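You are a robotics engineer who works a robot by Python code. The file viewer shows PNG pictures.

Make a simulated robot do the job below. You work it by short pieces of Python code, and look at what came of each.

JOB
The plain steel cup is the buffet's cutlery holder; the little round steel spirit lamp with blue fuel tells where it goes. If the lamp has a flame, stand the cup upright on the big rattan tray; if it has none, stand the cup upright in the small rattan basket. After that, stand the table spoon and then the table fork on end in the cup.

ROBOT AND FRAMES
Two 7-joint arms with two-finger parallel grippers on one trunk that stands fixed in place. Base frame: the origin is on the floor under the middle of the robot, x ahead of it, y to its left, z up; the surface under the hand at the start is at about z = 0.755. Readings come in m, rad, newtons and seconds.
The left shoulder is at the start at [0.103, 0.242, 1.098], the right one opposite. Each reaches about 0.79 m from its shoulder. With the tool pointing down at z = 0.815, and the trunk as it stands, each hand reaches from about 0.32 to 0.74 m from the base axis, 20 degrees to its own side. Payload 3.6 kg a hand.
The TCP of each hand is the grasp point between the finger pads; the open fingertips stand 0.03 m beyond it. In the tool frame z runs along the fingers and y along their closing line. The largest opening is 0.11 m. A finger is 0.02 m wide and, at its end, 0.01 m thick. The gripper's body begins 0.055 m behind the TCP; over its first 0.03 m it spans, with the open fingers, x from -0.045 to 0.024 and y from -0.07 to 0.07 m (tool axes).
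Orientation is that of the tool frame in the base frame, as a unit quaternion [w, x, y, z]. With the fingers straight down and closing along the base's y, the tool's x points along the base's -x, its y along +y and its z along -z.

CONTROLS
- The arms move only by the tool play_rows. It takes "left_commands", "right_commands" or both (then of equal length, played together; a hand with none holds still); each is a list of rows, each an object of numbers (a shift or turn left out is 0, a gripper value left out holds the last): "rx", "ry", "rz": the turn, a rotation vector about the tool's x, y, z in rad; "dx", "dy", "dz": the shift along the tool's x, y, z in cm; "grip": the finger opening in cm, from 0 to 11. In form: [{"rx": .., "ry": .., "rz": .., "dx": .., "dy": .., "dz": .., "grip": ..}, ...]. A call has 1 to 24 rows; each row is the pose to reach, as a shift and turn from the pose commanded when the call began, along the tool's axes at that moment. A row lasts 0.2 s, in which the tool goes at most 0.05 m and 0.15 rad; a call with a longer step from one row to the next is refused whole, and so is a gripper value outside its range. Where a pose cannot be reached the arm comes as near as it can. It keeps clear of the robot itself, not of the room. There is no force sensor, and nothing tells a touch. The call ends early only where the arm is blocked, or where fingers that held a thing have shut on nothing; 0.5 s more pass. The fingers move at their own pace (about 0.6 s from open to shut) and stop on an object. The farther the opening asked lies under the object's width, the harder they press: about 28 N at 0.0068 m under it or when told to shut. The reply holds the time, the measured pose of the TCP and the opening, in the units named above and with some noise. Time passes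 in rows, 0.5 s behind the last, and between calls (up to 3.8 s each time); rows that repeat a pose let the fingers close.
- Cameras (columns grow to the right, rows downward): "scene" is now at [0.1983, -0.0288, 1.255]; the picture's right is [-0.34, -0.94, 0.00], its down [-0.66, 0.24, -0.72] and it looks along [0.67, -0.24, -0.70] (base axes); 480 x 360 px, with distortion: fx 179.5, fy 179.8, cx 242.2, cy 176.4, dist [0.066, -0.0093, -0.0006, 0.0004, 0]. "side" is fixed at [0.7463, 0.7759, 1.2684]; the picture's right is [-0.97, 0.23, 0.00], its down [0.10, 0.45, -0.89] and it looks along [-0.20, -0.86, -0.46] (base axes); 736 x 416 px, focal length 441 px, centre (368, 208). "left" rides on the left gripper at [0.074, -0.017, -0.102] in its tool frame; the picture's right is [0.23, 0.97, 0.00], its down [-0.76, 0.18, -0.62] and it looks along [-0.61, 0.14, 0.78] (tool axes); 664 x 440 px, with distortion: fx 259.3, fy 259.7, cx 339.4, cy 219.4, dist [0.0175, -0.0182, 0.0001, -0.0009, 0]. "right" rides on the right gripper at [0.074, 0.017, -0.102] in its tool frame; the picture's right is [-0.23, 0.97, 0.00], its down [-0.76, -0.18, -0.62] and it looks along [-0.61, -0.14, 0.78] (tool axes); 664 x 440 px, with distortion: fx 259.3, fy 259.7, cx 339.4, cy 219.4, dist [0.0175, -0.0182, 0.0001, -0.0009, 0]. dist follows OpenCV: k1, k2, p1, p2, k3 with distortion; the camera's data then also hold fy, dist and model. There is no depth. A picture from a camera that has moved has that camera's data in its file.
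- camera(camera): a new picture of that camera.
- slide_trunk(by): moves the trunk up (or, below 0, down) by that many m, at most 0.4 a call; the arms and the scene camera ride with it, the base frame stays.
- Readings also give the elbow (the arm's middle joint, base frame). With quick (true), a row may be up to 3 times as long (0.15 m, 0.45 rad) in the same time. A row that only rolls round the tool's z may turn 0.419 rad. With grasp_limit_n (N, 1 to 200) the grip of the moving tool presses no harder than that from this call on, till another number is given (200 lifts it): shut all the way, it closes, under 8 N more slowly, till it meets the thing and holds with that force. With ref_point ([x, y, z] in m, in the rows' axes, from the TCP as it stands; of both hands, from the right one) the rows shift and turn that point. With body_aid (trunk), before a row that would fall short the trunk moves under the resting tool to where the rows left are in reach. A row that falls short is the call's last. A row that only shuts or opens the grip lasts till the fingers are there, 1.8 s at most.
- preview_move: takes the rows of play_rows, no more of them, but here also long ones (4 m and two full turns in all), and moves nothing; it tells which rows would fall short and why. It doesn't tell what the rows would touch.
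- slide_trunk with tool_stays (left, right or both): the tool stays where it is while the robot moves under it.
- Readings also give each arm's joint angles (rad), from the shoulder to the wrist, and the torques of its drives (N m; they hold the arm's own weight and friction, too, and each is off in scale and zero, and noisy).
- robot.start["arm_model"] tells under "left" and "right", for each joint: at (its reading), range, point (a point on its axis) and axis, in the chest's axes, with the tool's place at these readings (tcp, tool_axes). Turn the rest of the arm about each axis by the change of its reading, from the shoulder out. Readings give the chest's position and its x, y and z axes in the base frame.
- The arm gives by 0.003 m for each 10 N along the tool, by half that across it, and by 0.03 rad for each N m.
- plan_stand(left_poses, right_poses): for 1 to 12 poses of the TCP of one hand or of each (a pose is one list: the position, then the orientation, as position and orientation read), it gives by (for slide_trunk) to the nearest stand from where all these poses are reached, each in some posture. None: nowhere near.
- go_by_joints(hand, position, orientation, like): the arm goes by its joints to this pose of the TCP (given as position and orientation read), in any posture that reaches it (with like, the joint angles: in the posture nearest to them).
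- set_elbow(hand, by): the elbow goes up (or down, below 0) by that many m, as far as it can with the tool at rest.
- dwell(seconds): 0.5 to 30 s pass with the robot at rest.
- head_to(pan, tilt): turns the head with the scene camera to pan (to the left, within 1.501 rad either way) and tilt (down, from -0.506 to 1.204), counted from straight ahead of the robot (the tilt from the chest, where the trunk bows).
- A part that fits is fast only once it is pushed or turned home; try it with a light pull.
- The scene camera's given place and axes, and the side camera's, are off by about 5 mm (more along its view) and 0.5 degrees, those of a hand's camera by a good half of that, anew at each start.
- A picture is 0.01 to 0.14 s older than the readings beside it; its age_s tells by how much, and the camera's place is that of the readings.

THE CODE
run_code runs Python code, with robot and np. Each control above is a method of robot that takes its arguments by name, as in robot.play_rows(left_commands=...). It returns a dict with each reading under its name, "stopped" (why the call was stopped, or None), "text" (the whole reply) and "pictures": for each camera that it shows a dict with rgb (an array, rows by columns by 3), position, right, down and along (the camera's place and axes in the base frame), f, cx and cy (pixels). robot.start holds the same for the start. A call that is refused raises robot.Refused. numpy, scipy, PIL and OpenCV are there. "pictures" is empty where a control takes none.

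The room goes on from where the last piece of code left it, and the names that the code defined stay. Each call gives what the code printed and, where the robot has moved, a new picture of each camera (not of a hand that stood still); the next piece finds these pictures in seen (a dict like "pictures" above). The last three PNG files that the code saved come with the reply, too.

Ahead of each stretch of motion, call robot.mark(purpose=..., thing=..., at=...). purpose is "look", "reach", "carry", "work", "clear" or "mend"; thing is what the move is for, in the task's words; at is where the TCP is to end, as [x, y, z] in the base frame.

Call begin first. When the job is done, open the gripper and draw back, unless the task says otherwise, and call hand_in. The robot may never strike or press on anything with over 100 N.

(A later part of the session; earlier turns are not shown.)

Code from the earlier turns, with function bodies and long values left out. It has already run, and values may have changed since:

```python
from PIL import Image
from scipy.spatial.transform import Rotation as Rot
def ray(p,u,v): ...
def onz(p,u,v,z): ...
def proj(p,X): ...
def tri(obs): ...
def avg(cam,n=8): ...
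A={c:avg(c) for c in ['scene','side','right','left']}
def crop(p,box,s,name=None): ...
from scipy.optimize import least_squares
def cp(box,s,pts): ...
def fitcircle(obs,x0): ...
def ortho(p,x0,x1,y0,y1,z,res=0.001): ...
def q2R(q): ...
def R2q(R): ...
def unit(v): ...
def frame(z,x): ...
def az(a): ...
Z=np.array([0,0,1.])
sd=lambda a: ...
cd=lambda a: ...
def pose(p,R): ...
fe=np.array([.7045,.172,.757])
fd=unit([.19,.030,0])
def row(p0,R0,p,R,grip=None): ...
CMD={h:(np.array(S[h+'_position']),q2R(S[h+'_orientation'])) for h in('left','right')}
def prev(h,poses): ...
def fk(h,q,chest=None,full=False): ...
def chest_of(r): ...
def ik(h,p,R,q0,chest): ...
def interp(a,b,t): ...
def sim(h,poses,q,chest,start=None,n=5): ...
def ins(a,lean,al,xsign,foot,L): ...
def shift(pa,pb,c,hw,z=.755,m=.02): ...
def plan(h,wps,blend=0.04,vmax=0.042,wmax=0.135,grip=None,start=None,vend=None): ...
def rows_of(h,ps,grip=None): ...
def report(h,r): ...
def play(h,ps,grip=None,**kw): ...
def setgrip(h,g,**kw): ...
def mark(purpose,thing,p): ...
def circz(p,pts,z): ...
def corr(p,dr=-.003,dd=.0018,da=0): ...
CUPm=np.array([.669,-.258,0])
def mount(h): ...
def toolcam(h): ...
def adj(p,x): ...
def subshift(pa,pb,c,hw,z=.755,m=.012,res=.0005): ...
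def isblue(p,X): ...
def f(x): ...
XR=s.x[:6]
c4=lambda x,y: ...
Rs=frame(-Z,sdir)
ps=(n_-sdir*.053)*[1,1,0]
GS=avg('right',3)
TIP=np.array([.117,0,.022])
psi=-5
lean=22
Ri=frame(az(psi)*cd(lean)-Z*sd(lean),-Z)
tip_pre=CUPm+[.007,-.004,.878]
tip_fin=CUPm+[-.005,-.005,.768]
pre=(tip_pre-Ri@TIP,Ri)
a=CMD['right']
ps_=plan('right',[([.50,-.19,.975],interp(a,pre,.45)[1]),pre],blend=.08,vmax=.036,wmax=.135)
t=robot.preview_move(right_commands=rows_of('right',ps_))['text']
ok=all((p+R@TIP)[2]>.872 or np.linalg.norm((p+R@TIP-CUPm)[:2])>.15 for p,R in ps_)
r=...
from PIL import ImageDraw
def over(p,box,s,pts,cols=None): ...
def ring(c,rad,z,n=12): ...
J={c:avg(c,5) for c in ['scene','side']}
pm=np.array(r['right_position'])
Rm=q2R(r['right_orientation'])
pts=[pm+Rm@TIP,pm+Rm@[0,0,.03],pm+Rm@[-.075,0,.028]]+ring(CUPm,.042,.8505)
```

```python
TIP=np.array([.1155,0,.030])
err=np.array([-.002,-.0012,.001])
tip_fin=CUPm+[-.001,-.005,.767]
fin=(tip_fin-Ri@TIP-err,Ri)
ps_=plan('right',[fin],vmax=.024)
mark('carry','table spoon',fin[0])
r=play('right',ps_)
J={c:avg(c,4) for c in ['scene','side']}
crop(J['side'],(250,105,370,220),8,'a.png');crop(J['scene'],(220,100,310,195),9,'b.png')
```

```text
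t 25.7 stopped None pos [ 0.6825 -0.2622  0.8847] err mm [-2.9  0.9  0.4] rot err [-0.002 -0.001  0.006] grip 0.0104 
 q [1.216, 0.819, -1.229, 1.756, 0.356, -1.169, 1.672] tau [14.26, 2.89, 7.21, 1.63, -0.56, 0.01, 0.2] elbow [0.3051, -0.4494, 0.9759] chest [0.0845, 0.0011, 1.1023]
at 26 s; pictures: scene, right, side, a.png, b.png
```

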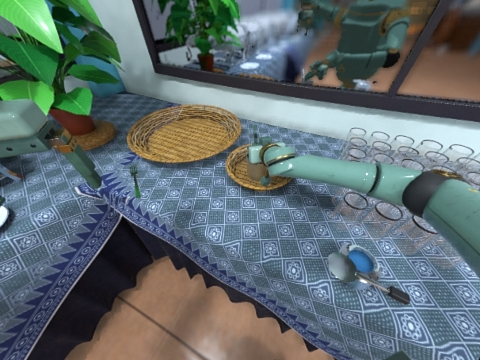

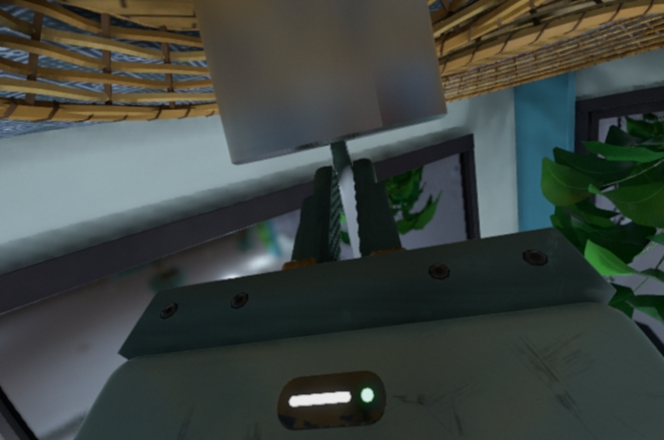

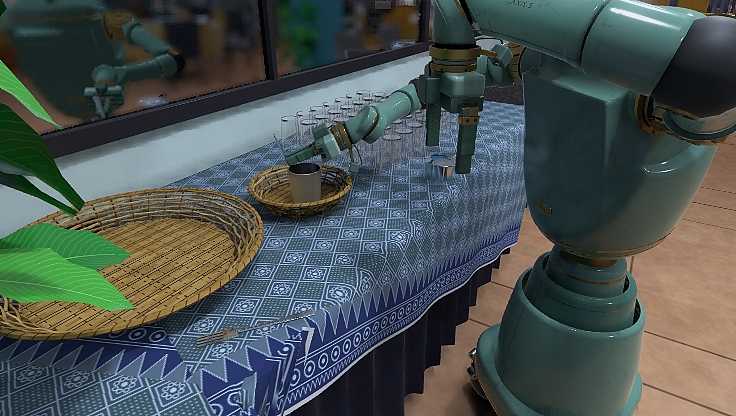

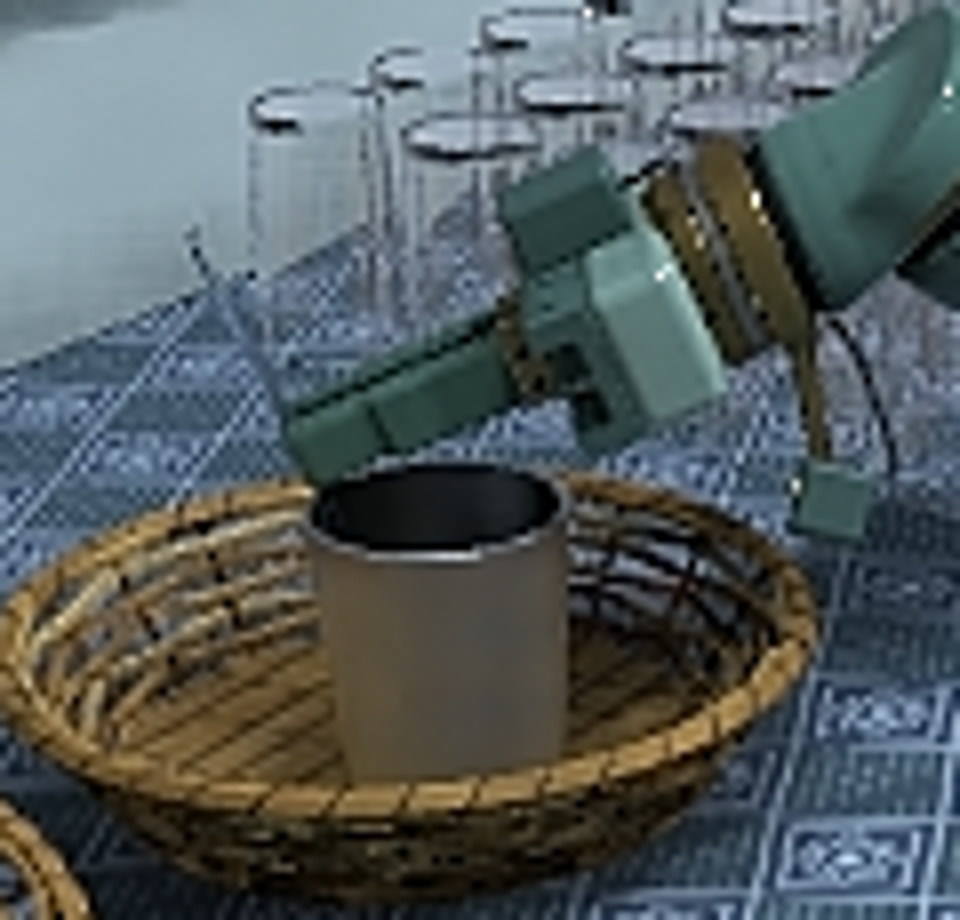

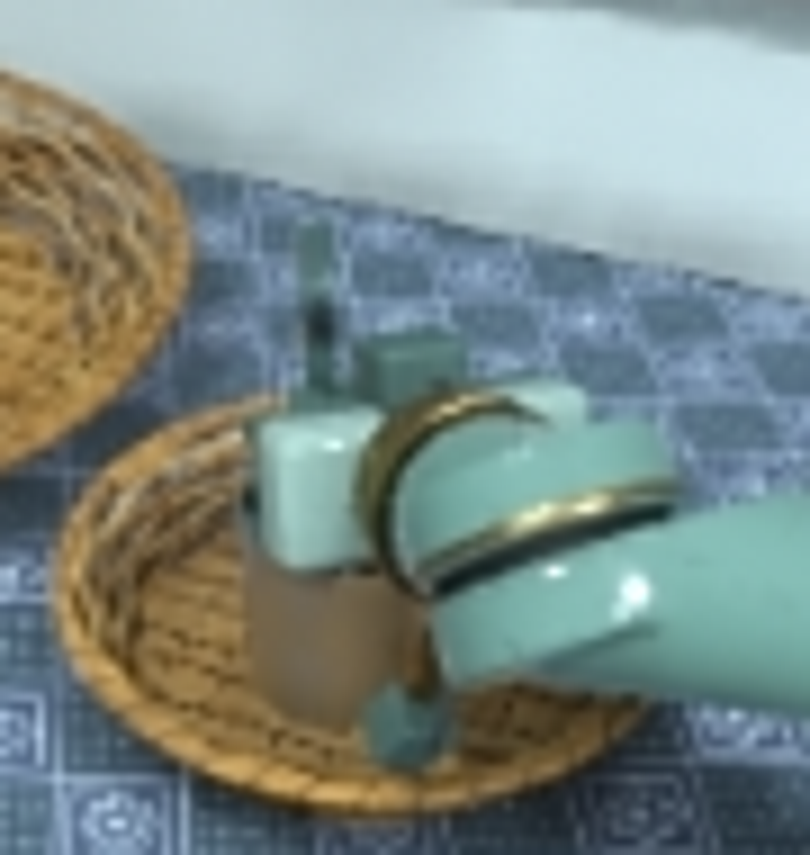

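```python
park=(np.array([.54,-.35,1.02]),frame(az(-5)*cd(35)-Z*sd(35),-Z))
mark('clear','table spoon',park[0])
r=setgrip('right',3.2)
a=CMD['right']
ps_=plan('right',[(a[0]-Ri[:,2]*.08+Z*.02,Ri),park],blend=.04)
t=robot.preview_move(right_commands=rows_of('right',ps_))['text'];print(t)
if t.startswith('every'): r=play('right',ps_)
K={c:avg(c,5) for c in ['scene','side','left']}
crop(K['side'],(250,105,370,220),8,'a.png');crop(K['scene'],(220,100,310,195),9,'b.png');crop(K['side'],(180,290,340,360),8,'c.png')
```

```text
t 26.2 stopped None pos [ 0.6851 -0.2623  0.8839] err mm [-0.3  0.8 -0.4] rot err [-0.002  0.002  0.006] grip 0.0322 
 q [1.218, 0.817, -1.227, 1.752, 0.36, -1.169, 1.67] tau [14.24, 3.21, 7.02, 1.97, -0.53, -0.13, 0.16] elbow [0.3051, -0.4494, 0.9759] chest [0.0845, 0.0012, 1.1023]
every row is in reach
t 28.4 stopped None pos [ 0.538  -0.3497  1.0216] err mm [-2.   0.3  1.6] rot err [0.003 0.    0.002] grip 0.0322 
 q [1.396, 1.375, -1.005, 2.309, 1.222, -1.459, 1.501] tau [8.68, 3.39, 6.76, -0.77, -0.48, -0.02, 0.18] elbow [0.1864, -0.5421, 1.0788] chest [0.0844, -0.0005, 1.1029]
at 28 s; pictures: scene, right, side, a.png, b.png, c.png
```

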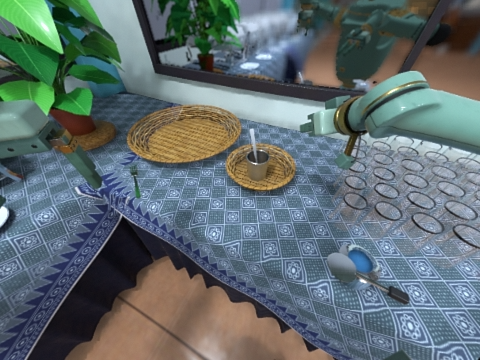

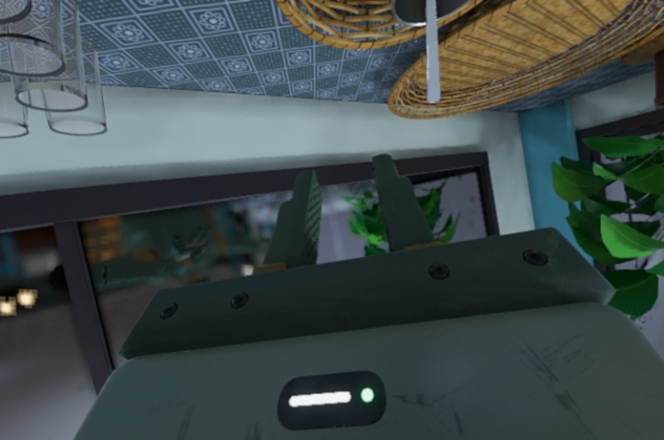

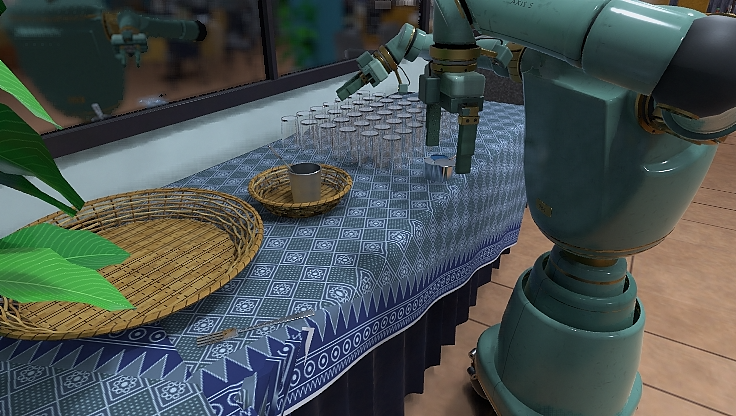

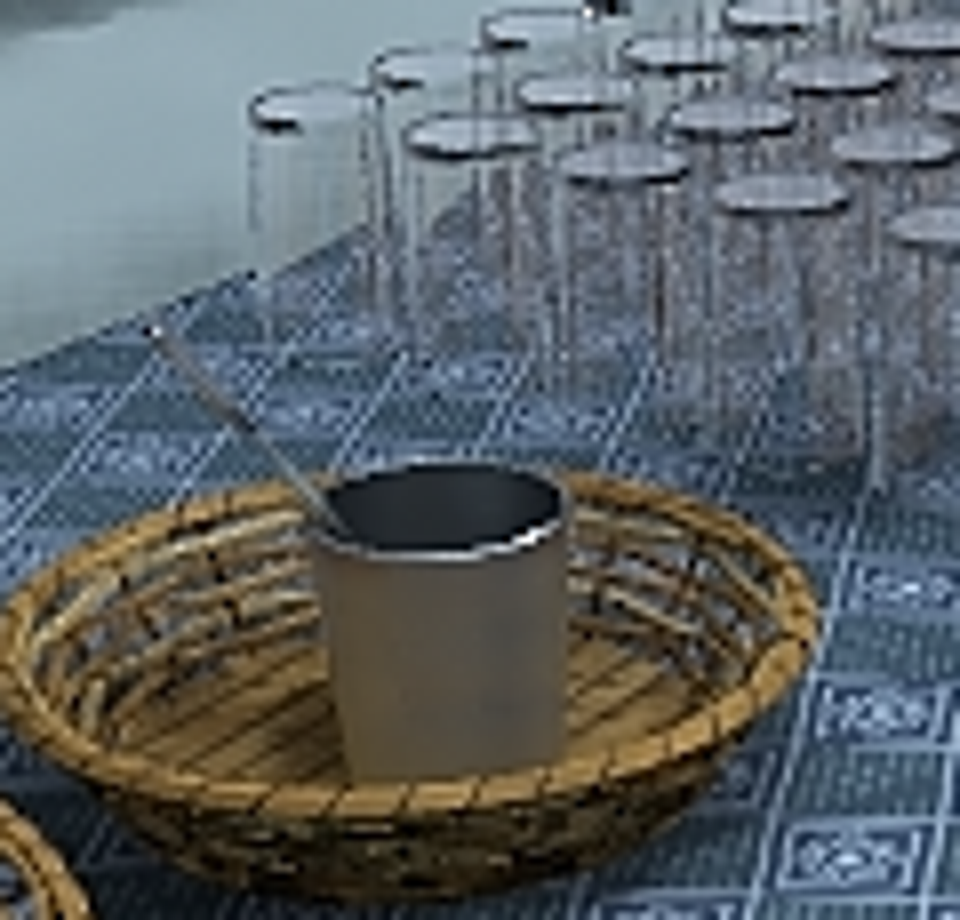

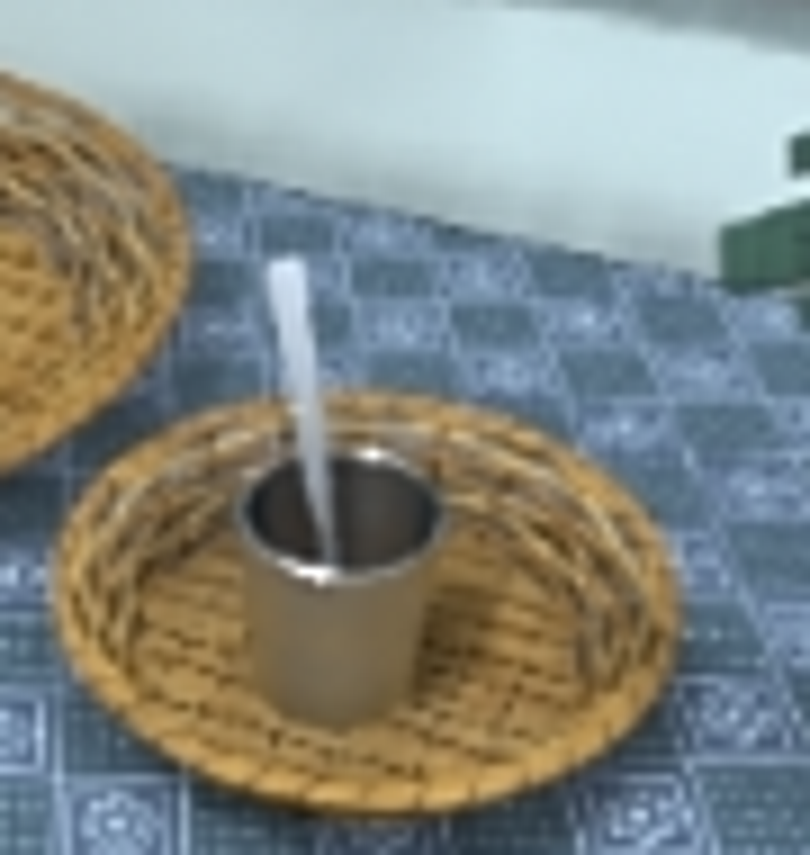

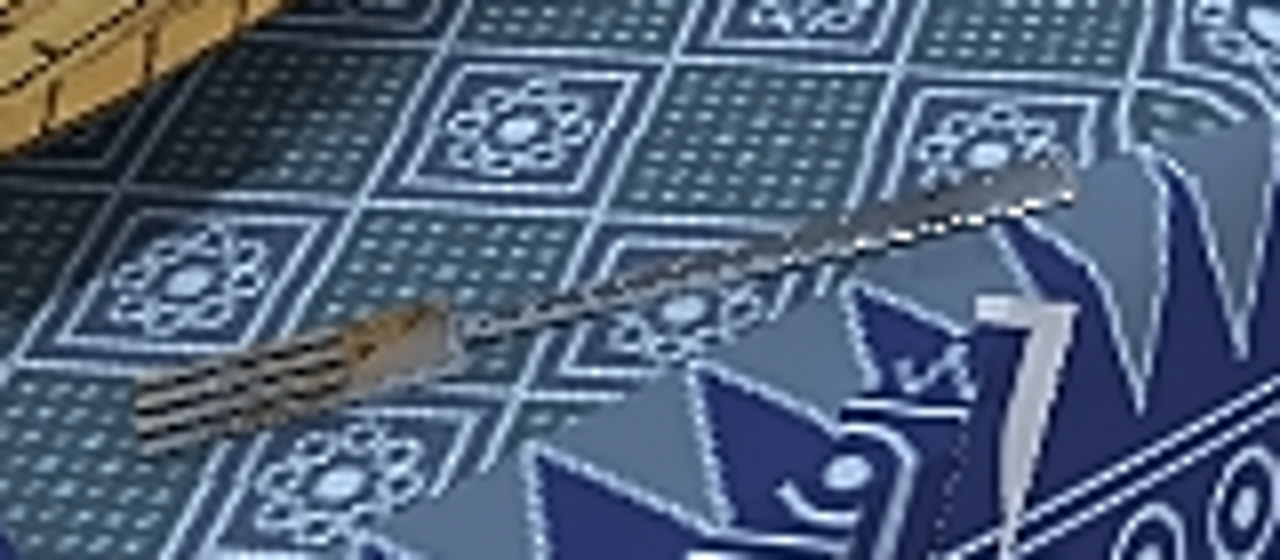

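```python
Kr=adj(seen['right'],XR)
se2=tri([(K['side'],*cp((250,105),8,[(155,328)])[0]),(K['scene'],*cp((220,100),9,[(286,260)])[0]),(Kr,433,102)]);print('spoon end',se2)
for al in (0,10,15,20,25,30,35):
  for g in(.04,.055,.07):
    z=-Z*cd(al)+fd*sd(al);R=frame(z,-fd);p=fe*[1,1,0]+Z*.7545+fd*g-R@[.01,0,.03]
    print(al,g,prev('left',[(p,R)])[:190])
Hh=frame([1,0,0],-Z)
for zz in (.6,.75,.9,1.05,1.2,1.4):
    lo,hi=.6,1.3;best=None
    for k in range(7):
        m=(lo+hi)/2;t=robot.plan_stand(left_poses=[pose([m,.242,zz],Hh)])['text']
        if 'None' in t:hi=m
        else:lo=m;best=t
    print(zz,round(lo,3),best)
```

```text
spoon end (array([ 0.75150153, -0.26517601,  0.91585972]), [0.0043, 0.001, 0.0035])
0 0.04 left hand would fall short: row 1 (row 1: the arm is stretched; short by 0.078 m and 0.035 rad; the last pose is in reach with the trunk moved by -0.15 m; with body_aid the robot looks for a
0 0.055 left hand would fall short: row 1 (row 1: the arm is stretched; short by 0.095 m and 0.035 rad; the last pose is in reach with the trunk moved by -0.15 m; with body_aid the robot looks for a
0 0.07 left hand would fall short: row 1 (row 1: the arm is stretched; short by 0.112 m and 0.035 rad; the last pose is in reach with the trunk moved by -0.2 m; with body_aid the robot looks for a 
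10 0.04 left hand would fall short: row 1 (row 1: the arm is stretched; short by 0.035 m and 0.017 rad; the last pose is in reach with the trunk moved by -0.15 m; with body_aid the robot looks for a
10 0.055 left hand would fall short: row 1 (row 1: the arm is stretched; short by 0.055 m and 0.035 rad; the last pose is in reach with the trunk moved by -0.2 m; with body_aid the robot looks for a 
10 0.07 left hand would fall short: row 1 (row 1: the arm is stretched; short by 0.073 m and 0.052 rad; the last pose is in reach with the trunk moved by -0.2 m; with body_aid the robot looks for a 
15 0.04 left hand would fall short: row 1 (row 1: the arm is stretched; short by 0.011 m and 0.0 rad; the last pose is in reach with the trunk moved by -0.1 m; with body_aid the robot looks for a pl
15 0.055 left hand would fall short: row 1 (row 1: the arm is stretched; short by 0.031 m and 0.017 rad; the last pose is in reach with the trunk moved by -0.15 m; with body_aid the robot looks for a
15 0.07 left hand would fall short: row 1 (row 1: the arm is stretched; short by 0.05 m and 0.035 rad; the last pose is in reach with the trunk moved by -0.15 m; with body_aid the robot looks for a 
20 0.04 every row is in reach
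20 0.055 left hand would fall short: row 1 (row 1: the arm is stretched; short by 0.009 m and 0.017 rad; the last pose is in reach with the trunk moved by -0.1 m; with body_aid the robot looks for a 
20 0.07 left hand would fall short: row 1 (row 1: the arm is stretched; short by 0.028 m and 0.035 rad; the last pose is in reach with the trunk moved by -0.15 m; with body_aid the robot looks for a
25 0.04 every row is in reach
25 0.055 every row is in reach
25 0.07 left hand would fall short: row 1 (row 1: the arm is stretched; short by 0.007 m and 0.0 rad; the last pose is in reach with the trunk moved by -0.1 m; with body_aid the robot looks for a pl
30 0.04 every row is in reach
30 0.055 every row is in reach
30 0.07 every row is in reach
35 0.04 every row is in reach
35 0.055 every row is in reach
35 0.07 every row is in reach
0.6 0.873 by: -0.2
0.75 0.939 by: -0.2
0.9 0.955 by: -0.2
1.05 0.934 by: -0.2
1.2 0.868 by: -0.1
1.4 0.797 by: 0.2
at 28 s; pictures: scene, side
```

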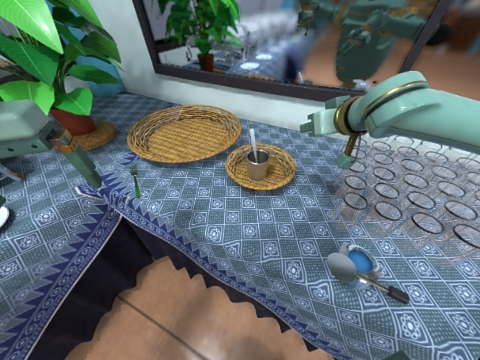

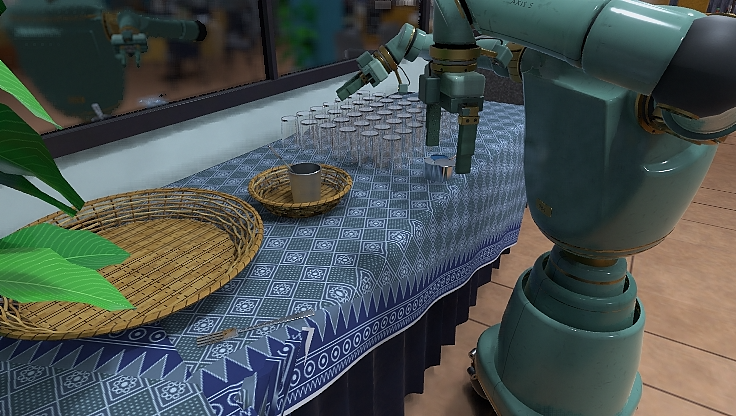

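```python
for sp in [(135,308),(130,255),(84,205)]:
    for sc in [(88,115),(45,116),(122,83),(118,62)]:
        X,e=tri([(K['side'],*sp),(K['scene'],*sc)])
        if e[0]<.012:print('leaf',sp,sc,X.round(3),e)
print('glass',tri([(A['scene'],*proj(A['scene'],[.437,-.529,.755])[0]),(A['right'],*proj(A['right'],[.385,-.472,.755])[0])]))
def chest_at(by):
    th=.236-by*1.3;return np.array([.0847-by*.51,0,1.102+by]),Rot.from_rotvec([0,th,0]).as_matrix()
q=np.array(r['right_joint angles'])
for by in(-.05,-.1,-.15,-.2):
    q,e=ik('right',*CMD['right'],q,chest_at(by));print(by,q.round(2),e.round(3),fk('right',q,chest_at(by),True)[2][3].round(3))
Image.fromarray(ortho(K['left'],0.1,1.0,0.0,0.9,.755)).save('a.png')
crop(K['scene'],(0,0,200,360),3,'b.png')
```

```text
leaf (130, 255) (88, 115) [0.934 0.255 0.961] [0.0013, 0.0013]
leaf (130, 255) (45, 116) [0.9   0.336 0.997] [0.0108, 0.0108]
glass (array([ 0.39269976, -0.42772363,  0.85142505]), [0.0044, 0.0044])
-0.05 [ 1.56  1.4  -0.9   2.35  1.45 -1.6   1.5 ] 0.004 [ 0.205 -0.545  1.04 ]
-0.1 [ 1.74  1.4  -0.8   2.36  1.7  -1.79  1.53] 0.005 [ 0.231 -0.545  1.001]
-0.15 [ 1.97  1.35 -0.75  2.32  1.96 -2.01  1.61] 0.006 [ 0.266 -0.542  0.963]
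-0.2 [ 2.26  1.29 -0.76  2.25  2.22 -2.26  1.72] 0.008 [ 0.305 -0.535  0.935]
at 28 s; pictures: a.png, b.png
```

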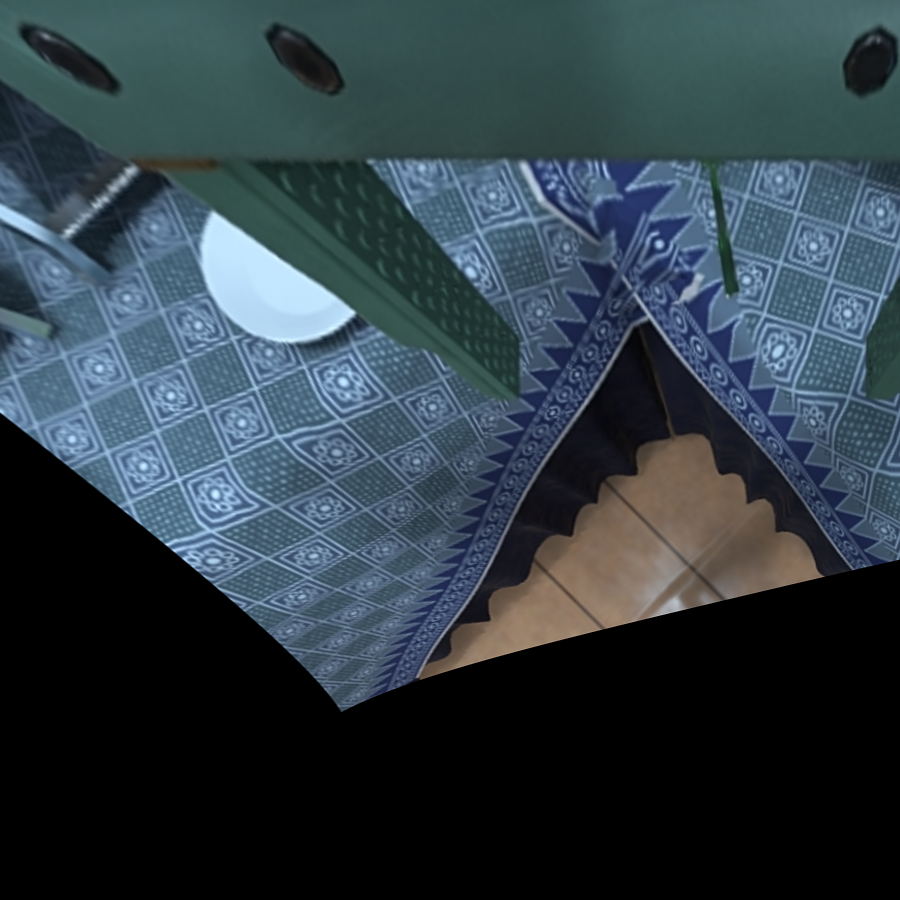

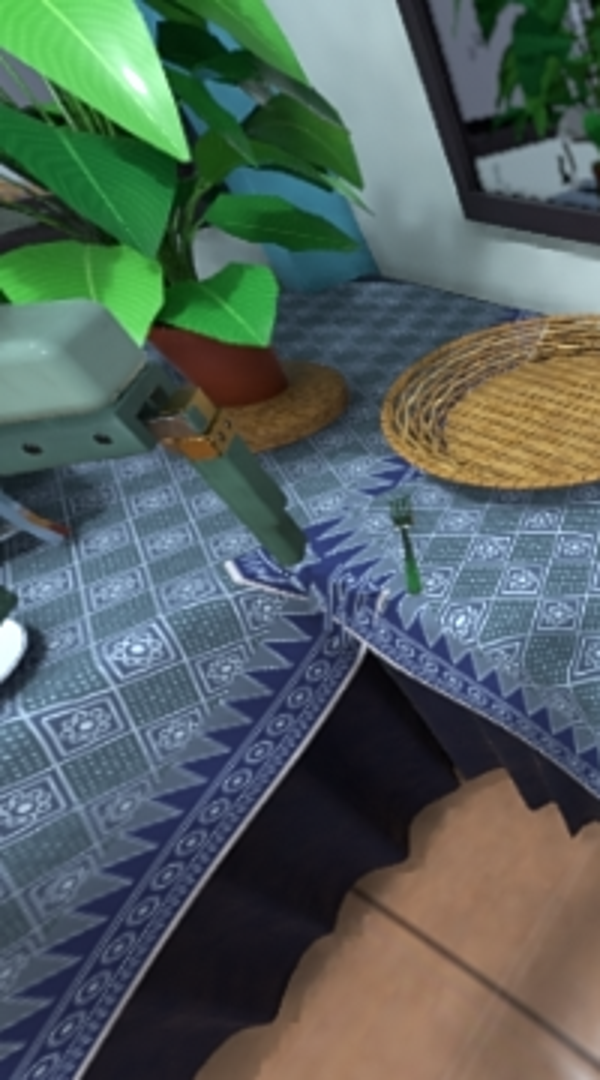

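```python
pf=(fe+fd*.07)*[1,1,0]
mark('clear','table spoon',park[0])
r=robot.set_elbow(hand='right',by=.11);report('right',r)
mark('reach','table fork',pf+Z*.785)
r=robot.slide_trunk(by=-.14,tool_stays='right');print(r['text'])
```

```text
t 30.4 stopped None pos [ 0.538  -0.3497  1.0214] err mm [-2.   0.3  1.4] rot err [0.001 0.    0.002] grip 0.0322 
 q [2.128, 1.396, -1.805, 2.307, 1.176, -1.325, 1.564] tau [8.33, -2.42, 6.91, -1.09, -0.45, 0.0, 0.14] elbow [0.185, -0.5458, 1.12] chest [0.0835, 0.0001, 1.1042]
time_s: 33.1
left_position: [0.4884, 0.1836, 0.9179]
left_orientation: [0.0, -0.001, 1.0, -0.002]
left_grip_width: 0.1099
left_joint angles: [2.609, 0.796, -1.789, 2.058, 2.676, -1.925, 1.841]
left_joint torques: [11.44, -2.37, 4.57, -3.38, -0.12, 0.13, 0.04]
left_elbow: [0.364, 0.4433, 1.0892]
right_position: [0.539, -0.3503, 1.0223]
right_orientation: [0.462, 0.039, 0.886, -0.019]
right_grip_width: 0.0322
right_joint angles: [2.573, 1.41, -1.471, 2.318, 1.845, -1.77, 1.529]
right_joint torques: [6.53, -4.92, 5.3, -2.92, -0.52, 0.13, 0.19]
right_elbow: [0.2286, -0.5417, 1.0008]
trunk travel left (down, up): [-0.078, 0.685]
chest position: [0.1465, 0.0003, 0.9653]
chest axes: [[0.9131, 0.0, -0.4077], [0.0, 1.0, 0.0001], [0.4077, -0.0001, 0.9131]]
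head pan, tilt: [-0.349, 0.771]
at 33 s; pictures: scene, left, side
```

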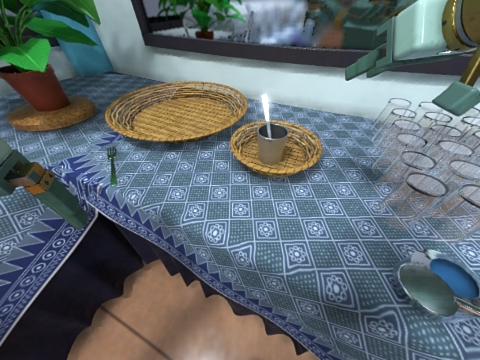

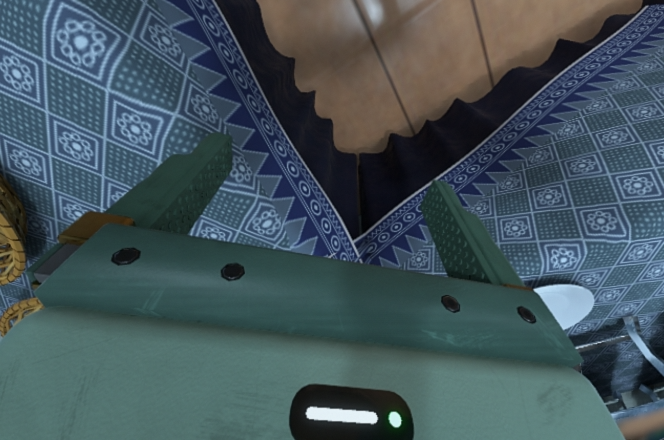

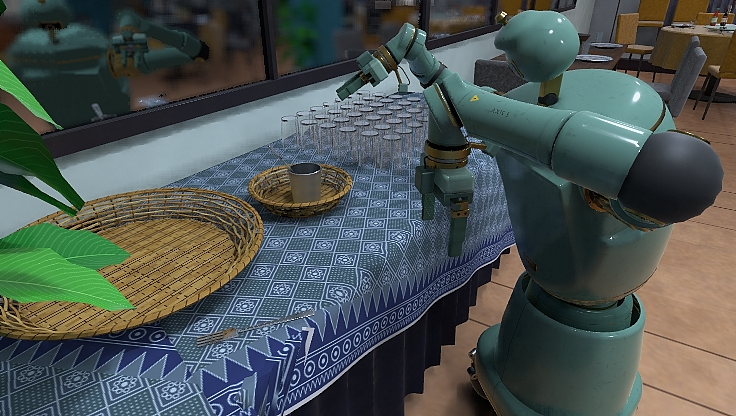

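```python
C1=chest_of(r);ql=r['left_joint angles']
CMD['left']=(np.array(r['left_position']),q2R(r['left_orientation']))
L1=avg('left',4)
for al in (0,3,5,7):
  for g in(.06,.07):
    z=-Z*cd(al)+fd*sd(al);R=frame(z,-fd);p=fe*[1,1,0]+Z*.7545+fd*g-R@[0,0,.03]
    print(al,g,prev('left',[(p+Z*.045-fd*.01,R),(p,R)])[:120],ik('left',p,R,np.array(ql),C1)[0].round(2))
al=5;z=-Z*cd(al)+fd*sd(al);Rf=frame(z,-fd);pf=fe*[1,1,0]+Z*.755+fd*.067-Rf@[0,0,.03]
for a_ in (-55,-70,-85):
    pj,Rj,uj=ins(a_,5,al,1,CUPm+[0,.02,.768],.126)
    pl=[(pf+Z*.045,Rf),(pf,Rf),(pf+Z*.1-fd*.05,Rf),(pj+Z*.12,Rj),(pj,Rj)]
    sim('left',pl,ql,C1,n=8);print(prev('left',pl))
```

```text
0 0.06 every row is in reach [ 2.07  0.06 -1.87  0.34  2.47 -1.87  1.02]
0 0.07 left hand would fall short: row 2 (row 2: the arm is stretched; short by 0.046 m and 0.0 rad; the last pose is in reach  [ 2.05  0.01 -1.89  0.22  2.49 -1.86  0.96]
3 0.06 every row is in reach [ 2.1   0.16 -1.86  0.59  2.38 -1.77  1.1 ]
3 0.07 every row is in reach [ 2.07  0.07 -1.88  0.38  2.42 -1.79  1.01]
5 0.06 every row is in reach [ 2.11  0.21 -1.86  0.7   2.32 -1.71  1.14]
5 0.07 every row is in reach [ 2.1   0.15 -1.88  0.55  2.36 -1.73  1.07]
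7 0.06 every row is in reach [ 2.12  0.25 -1.86  0.79  2.27 -1.66  1.17]
7 0.07 every row is in reach [ 2.11  0.2  -1.87  0.66  2.3  -1.67  1.11]
[0.768 0.182 0.83 ] [ 2.14  0.15 -1.73  0.54  2.32 -1.88  1.14] err 0.01 elbow [0.47 0.26 1.  ] wrist [0.75 0.18 1.02]
[0.768 0.182 0.785] [ 2.07  0.17 -1.75  0.59  2.26 -1.77  1.11] err 0.0 elbow [0.48 0.27 0.98] wrist [0.75 0.18 0.97]
[0.719 0.174 0.885] [ 2.3   0.34 -1.77  1.    2.43 -1.93  1.42] err 0.0 elbow [0.46 0.32 1.04] wrist [0.7  0.17 1.07]
[ 0.659 -0.224  1.018] [ 2.71 -0.19 -2.23  1.34  2.86  0.29  2.71] err 0.01 elbow [0.4  0.16 1.14] wrist [ 0.55 -0.07  1.05]
[ 0.659 -0.224  0.898] [ 2.47 -0.23 -2.3   1.39  2.68  0.55  2.61] err 0.0 elbow [0.44 0.15 1.08] wrist [ 0.55 -0.07  0.93]
every row is in reach
[0.768 0.182 0.83 ] [ 2.14  0.15 -1.73  0.54  2.32 -1.88  1.14] err 0.01 elbow [0.47 0.26 1.  ] wrist [0.75 0.18 1.02]
[0.768 0.182 0.785] [ 2.07  0.17 -1.75  0.59  2.26 -1.77  1.11] err 0.0 elbow [0.48 0.27 0.98] wrist [0.75 0.18 0.97]
[0.719 0.174 0.885] [ 2.3   0.34 -1.77  1.    2.43 -1.93  1.42] err 0.0 elbow [0.46 0.32 1.04] wrist [0.7  0.17 1.07]
[ 0.663 -0.222  1.018] [ 2.36 -0.03 -1.82  1.18  2.75 -0.13  2.46] err 0.01 elbow [0.46 0.2  1.06] wrist [ 0.6  -0.05  1.05]
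[ 0.663 -0.222  0.898] [ 2.07 -0.01 -1.79  1.24  2.58  0.    2.28] err 0.0 elbow [0.48 0.21 0.98] wrist [ 0.6  -0.05  0.93]
every row is in reach
[0.768 0.182 0.83 ] [ 2.14  0.15 -1.73  0.54  2.32 -1.88  1.14] err 0.01 elbow [0.47 0.26 1.  ] wrist [0.75 0.18 1.02]
[0.768 0.182 0.785] [ 2.07  0.17 -1.75  0.59  2.26 -1.77  1.11] err 0.0 elbow [0.48 0.27 0.98] wrist [0.75 0.18 0.97]
[0.719 0.174 0.885] [ 2.3   0.34 -1.77  1.    2.43 -1.93  1.42] err 0.0 elbow [0.46 0.32 1.04] wrist [0.7  0.17 1.07]
[ 0.668 -0.221  1.018] [ 2.09 -0.1  -1.38  0.88  2.67 -0.73  2.39] err 0.01 elbow [0.47 0.18 0.99] wrist [ 0.65 -0.04  1.05]
[ 0.668 -0.221  0.898] [ 1.84 -0.07 -1.38  0.94  2.6  -0.63  2.18] err 0.0 elbow [0.47 0.19 0.92] wrist [ 0.65 -0.04  0.93]
every row is in reach
at 33 s; pictures: scene, side
```

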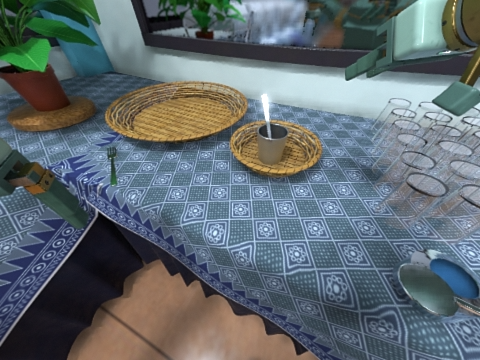

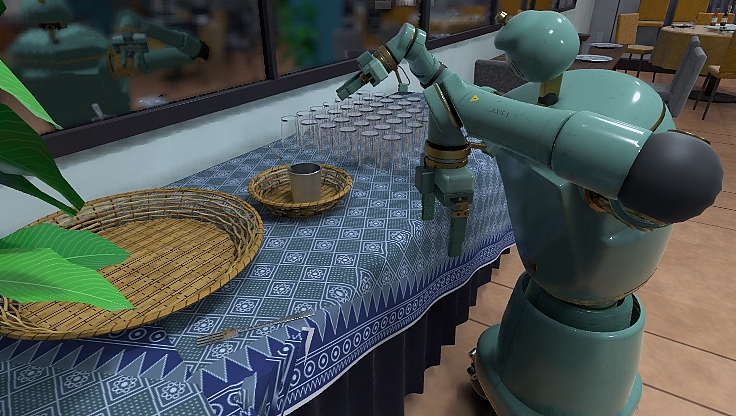

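```python
al=4;z=-Z*cd(al)+fd*sd(al);Rf=frame(z,-fd);pf=fe*[1,1,0]+Z*.7555+fd*.068-Rf@[0,0,.03]
ps_=plan('left',[(pf+Z*.085-fd*.035,Rf),(pf+Z*.04-fd*.004,Rf)],blend=.05)
t=robot.preview_move(left_commands=rows_of('left',ps_))['text'];print(len(ps_),t)
if t.startswith('every'):
    mark('reach','table fork',pf)
    r=play('left',ps_,(11,3.2))
L2=avg('left',6)
crop(L2,(240,60,440,280),5,'a.png')
ims=[crop(L1,(200,120,250,180),8),crop(L1,(410,168,460,228),8),crop(L2,(280,140,330,200),8),crop(L2,(350,155,400,215),8)]
Image.fromarray(np.concatenate([np.array(i) for i in ims],1)).save('b.png')
```

```text
10 every row is in reach
t 36.2 stopped None pos [0.7643 0.182  0.8241] err mm [-1.3  0.3 -1.3] rot err [-0.003  0.001  0.   ] grip 0.0317 
 q [2.128, 0.166, -1.719, 0.571, 2.318, -1.895, 1.162] tau [20.98, 0.66, 2.77, -1.47, 0.0, -0.02, 0.09] elbow [0.4754, 0.2659, 0.9958] chest [0.147, 0.0003, 0.9651]
at 36 s; pictures: scene, left, side, a.png, b.png
```

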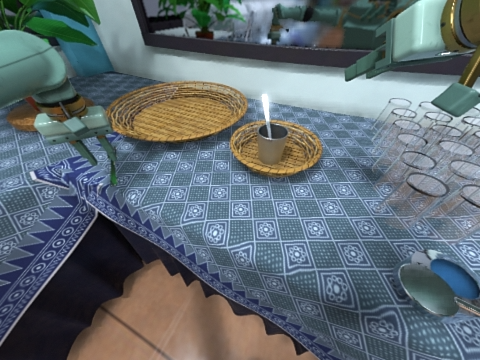

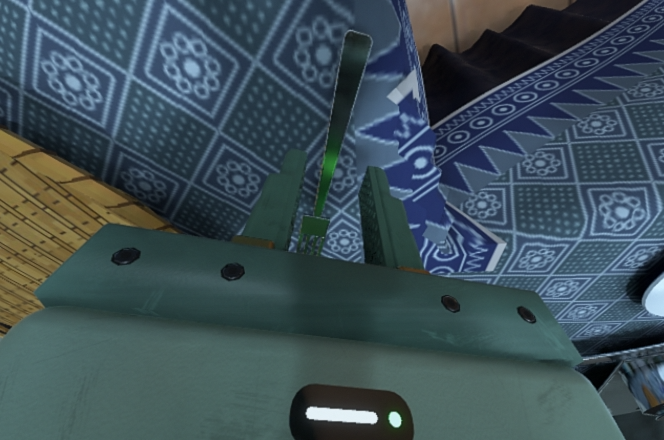

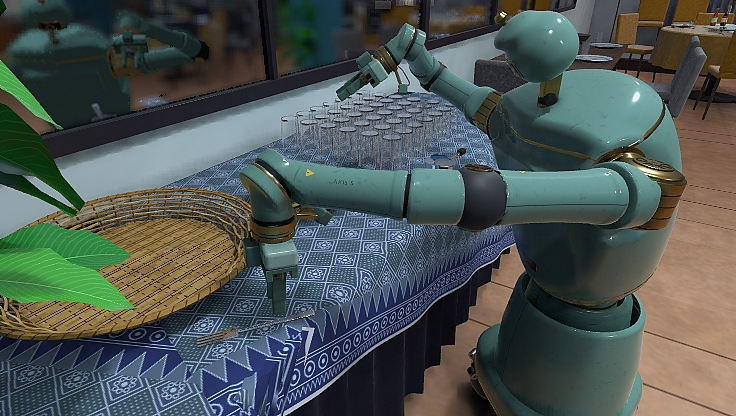

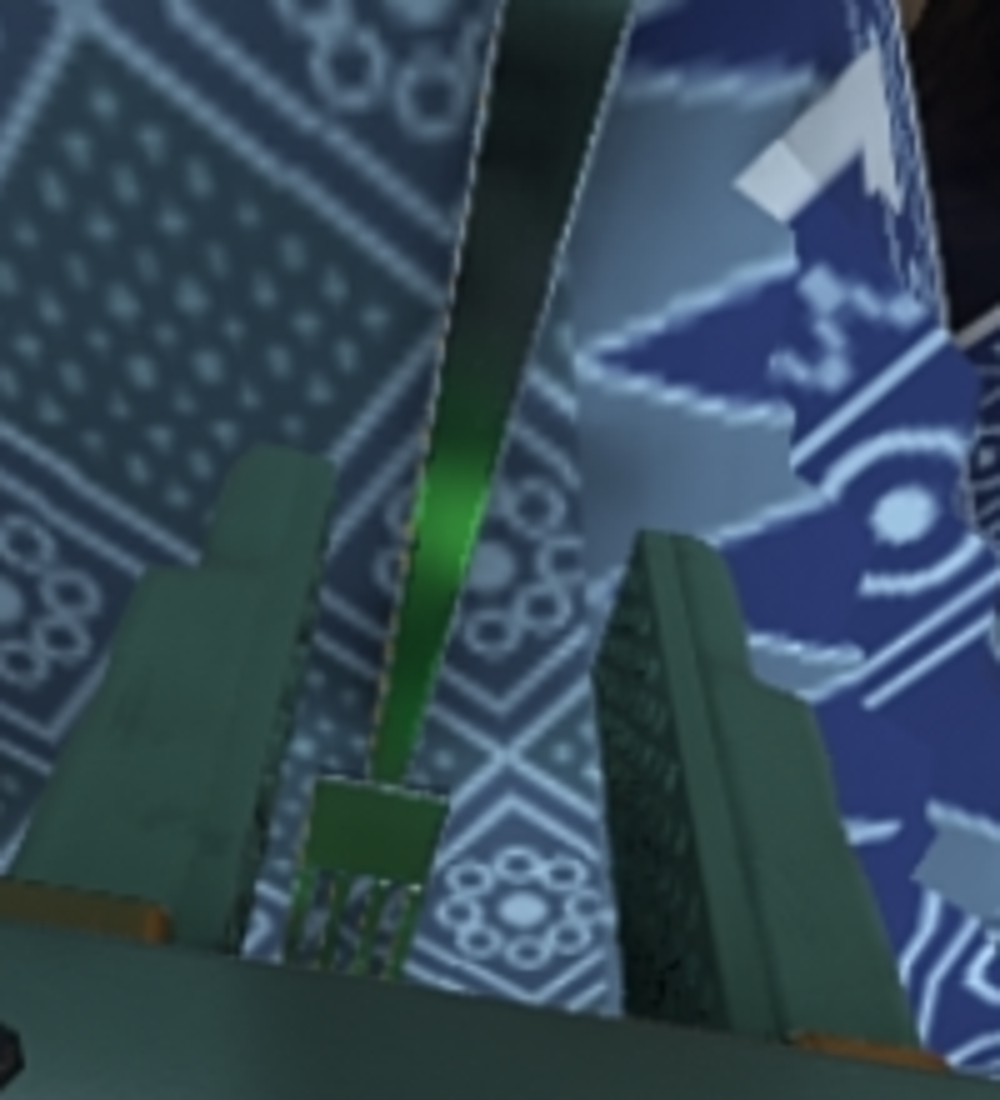

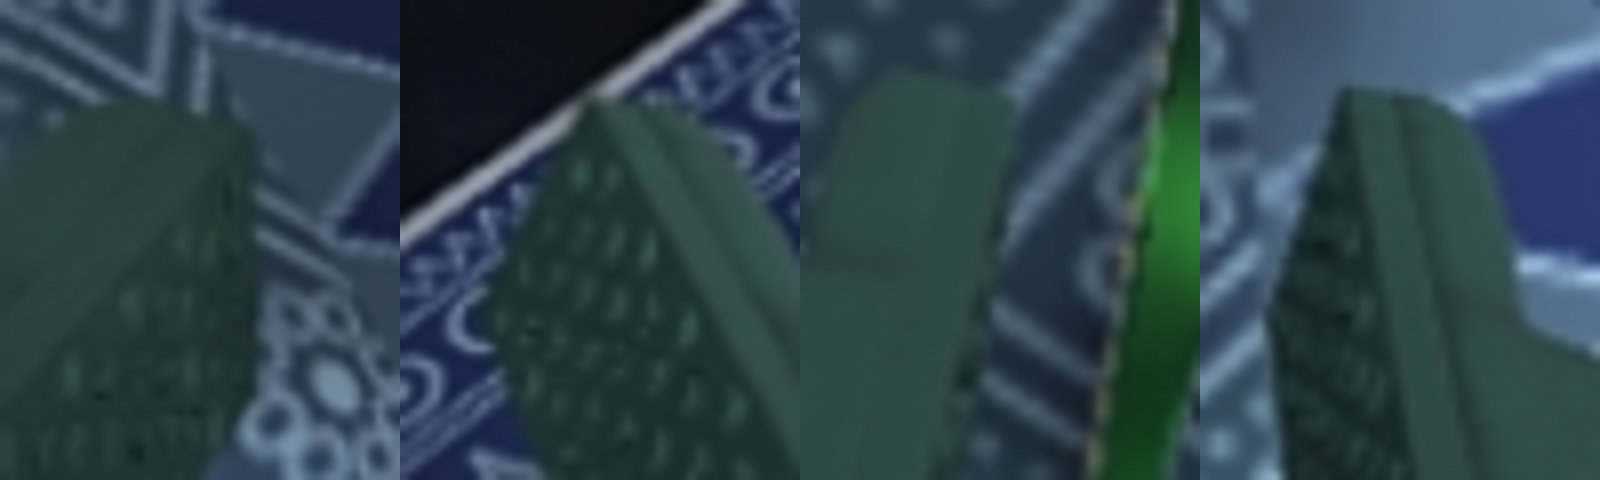

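```python
tR=q2R(r['left_orientation']);tp=np.array(r['left_position']);p=L2
mp,mR=toolcam('left');mp=(mp+tR.T@(p['position']-tp))/2;mR=(mR+tR.T@np.stack([p['right'],p['down'],p['along']],1))/2
TL=dict(L2);TL.update(position=mp,right=mR[:,0],down=mR[:,1],along=mR[:,2])
w1=.055+.0009;w2=.0159+.0009
fl=[([.01,-w1,.03],cp((200,120),8,[(252,130)])[0]),([.01,w1,.03],cp((410,168),8,[(192,97)])[0]),([.01,-w2,.03],cp((280,140),8,[(215,97)])[0]),([.01,w2,.03],cp((350,155),8,[(144,87)])[0]),
([-.01,w1,.03],cp((410,168),8,[(80,303)])[0]),([-.01,w2,.03],cp((350,155),8,[(67,315)])[0])]
def f(x):
    t=adj(TL,x);rs=[]
    for X,uv in fl: rs+=list((proj(t,np.array(X))[0]-uv)/(.5 if X[0]>0 else 1.5))
    return np.array(rs+list(x[:3]/.003)+list(x[3:6]/.004))
s=least_squares(f,np.zeros(6),x_scale=.001);XL=s.x;print(XL.round(4),s.fun.round(1))
Lc=adj(L2,XL);c5=lambda x,y:cp((240,60),5,[(x,y)])[0]
e_=onz(Lc,359,32.5,.758);n_=onz(Lc,*c5(386,783),.758);print(e_,n_,np.linalg.norm(n_-e_))
for y,(xa,xb) in{100:(485,605),300:(450,545),500:(415,490)}.items():
    a_,b_=onz(Lc,*c5(xa,y),.758),onz(Lc,*c5(xb,y),.758);print(((a_+b_)/2).round(4),np.cross(fd,b_-a_)[2].round(4))
print('end tri',tri([(Lc,359,32.5),(adj(A['left'],XL),305.5,204),(K['side'],*cp((180,290),8,[(1070,178)])[0])]))
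for c in [(.73,.12),(.78,.13),(.74,.07)]:
    for z in(.75,.755,.76):print(c,z,shift(Lc,adj(A['left'],XL),c,.02,z,.012),shift(Lc,K['side'],c,.02,z,.012))
```

```text
[ 0.0049  0.0014  0.0044 -0.0006 -0.0006  0.0001] [-0.6 -0.5 -0.6 -0.7  1.3  1.   0.2 -0.3 -0.5  1.1 -0.1  0.7  1.6  0.5
  1.5 -0.1 -0.1  0. ]
[0.7048705 0.170951  0.758    ] [0.83118574 0.19102275 0.758     ] 0.12790001762595332
[0.7267 0.1746 0.758 ] 0.0131
[0.7495 0.1781 0.758 ] 0.0115
[0.7776 0.1827 0.758 ] 0.0101
end tri (array([0.70519796, 0.17282046, 0.75578373]), [0.0017, 0.0017, 0.0013])
(0.73, 0.12) 0.75 (np.float64(0.0025), np.float64(0.002), 0.74) (np.float64(-0.002), np.float64(-0.0015), 0.74)
(0.73, 0.12) 0.755 (np.float64(0.0), np.float64(0.002), 0.74) (np.float64(-0.0005), np.float64(0.004), 0.76)
(0.73, 0.12) 0.76 (np.float64(-0.0025), np.float64(0.0015), 0.74) (np.float64(0.001), np.float64(0.009), 0.75)
(0.78, 0.13) 0.75 (np.float64(0.002), np.float64(0.0025), 0.87) (np.float64(-0.003), np.float64(-0.001), 0.88)
(0.78, 0.13) 0.755 (np.float64(0.0), np.float64(0.002), 0.9) (np.float64(-0.0005), np.float64(0.004), 0.93)
(0.78, 0.13) 0.76 (np.float64(-0.0015), np.float64(0.0015), 0.91) (np.float64(0.0025), np.float64(0.0095), 0.92)
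(0.74, 0.07) 0.75 (np.float64(0.0025), np.float64(0.0025), 0.58) (np.float64(-0.002), np.float64(-0.0005), 0.55)
(0.74, 0.07) 0.755 (np.float64(0.0), np.float64(0.0015), 0.56) (np.float64(-0.0005), np.float64(0.004), 0.51)
(0.74, 0.07) 0.76 (np.float64(-0.0025), np.float64(0.0), 0.52) (np.float64(0.0015), np.float64(0.008), 0.47)
at 36 s; pictures: none, as the robot has not moved
```

```python
fe=e_;fd=unit((n_-e_)*[1,1,0]);z=-Z*cd(al)+fd*sd(al);Rf=frame(z,-fd)
pf=fe*[1,1,0]+fd*.068-Rf@[0,0,.03];pf[2]=.7848
mark('reach','table fork',pf)
a=CMD['left']
r=play('left',[interp(a,(pf,Rf),t) for t in(.22,.6,.88,1)],2.8)
```

```text
t 37.3 stopped None pos [0.7676 0.1809 0.7862] err mm [-2.4 -0.4  1.4] rot err [-0.003  0.001  0.003] grip 0.0277 
 q [2.058, 0.15, -1.714, 0.538, 2.253, -1.817, 1.108] tau [18.65, -0.54, 2.34, -1.08, -0.02, 0.35, 0.08] elbow [0.477, 0.2615, 0.9751] chest [0.1464, 0.0002, 0.9653]
at 37 s; pictures: scene, left, side
```

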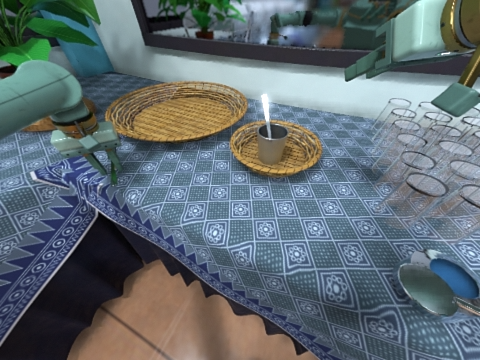

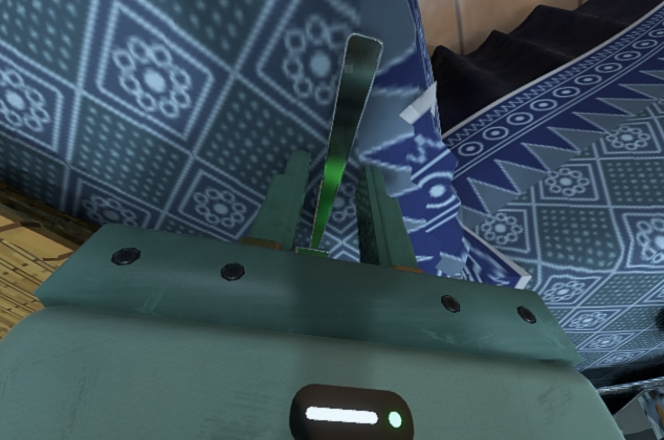

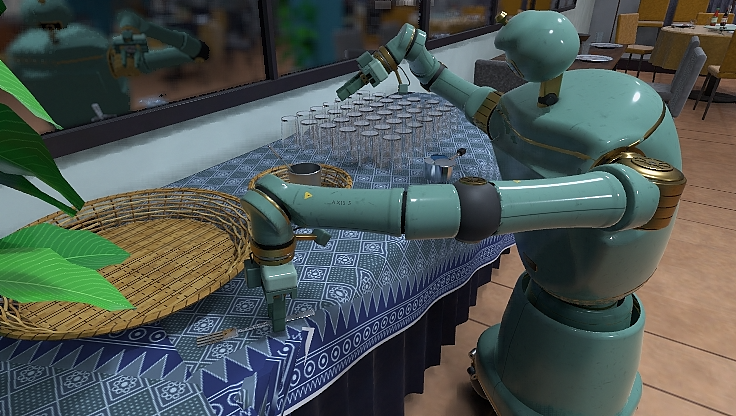

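```python
r=setgrip('left',0,grasp_limit_n=22)
GF=avg('left',3);gp=np.array(r['left_position']);gR=q2R(r['left_orientation'])
if r['left_grip_width']>.005:
    mark('carry','table fork',[.66,-.225,.895])
    r=play('left',[(pf+Z*dz-fd*dx,Rf) for dz,dx in((.008,0),(.025,.004),(.045,.012))])
crop(GF,(240,10,440,280),3,'a.png')
```

```text
t 38.3 stopped None pos [0.7689 0.1801 0.786 ] err mm [-1.1 -1.2  1.2] rot err [ 0.002 -0.     0.003] grip 0.0112 
 q [2.059, 0.154, -1.714, 0.546, 2.251, -1.813, 1.112] tau [18.04, 1.18, 1.27, -1.48, -0.34, -0.17, 0.08] elbow [0.4759, 0.2629, 0.9732] chest [0.1467, 0.0001, 0.9652]
t 39.4 stopped None pos [0.7579 0.181  0.8286] err mm [-0.2  1.6 -1.2] rot err [-0.003  0.001  0.003] grip 0.0111 
 q [2.155, 0.211, -1.749, 0.679, 2.342, -1.883, 1.213] tau [20.44, -0.08, 3.34, -1.69, 0.01, -0.01, 0.06] elbow [0.471, 0.2786, 1.0028] chest [0.1482, -0.0004, 0.9656]
at 39 s; pictures: scene, left, side, a.png
```

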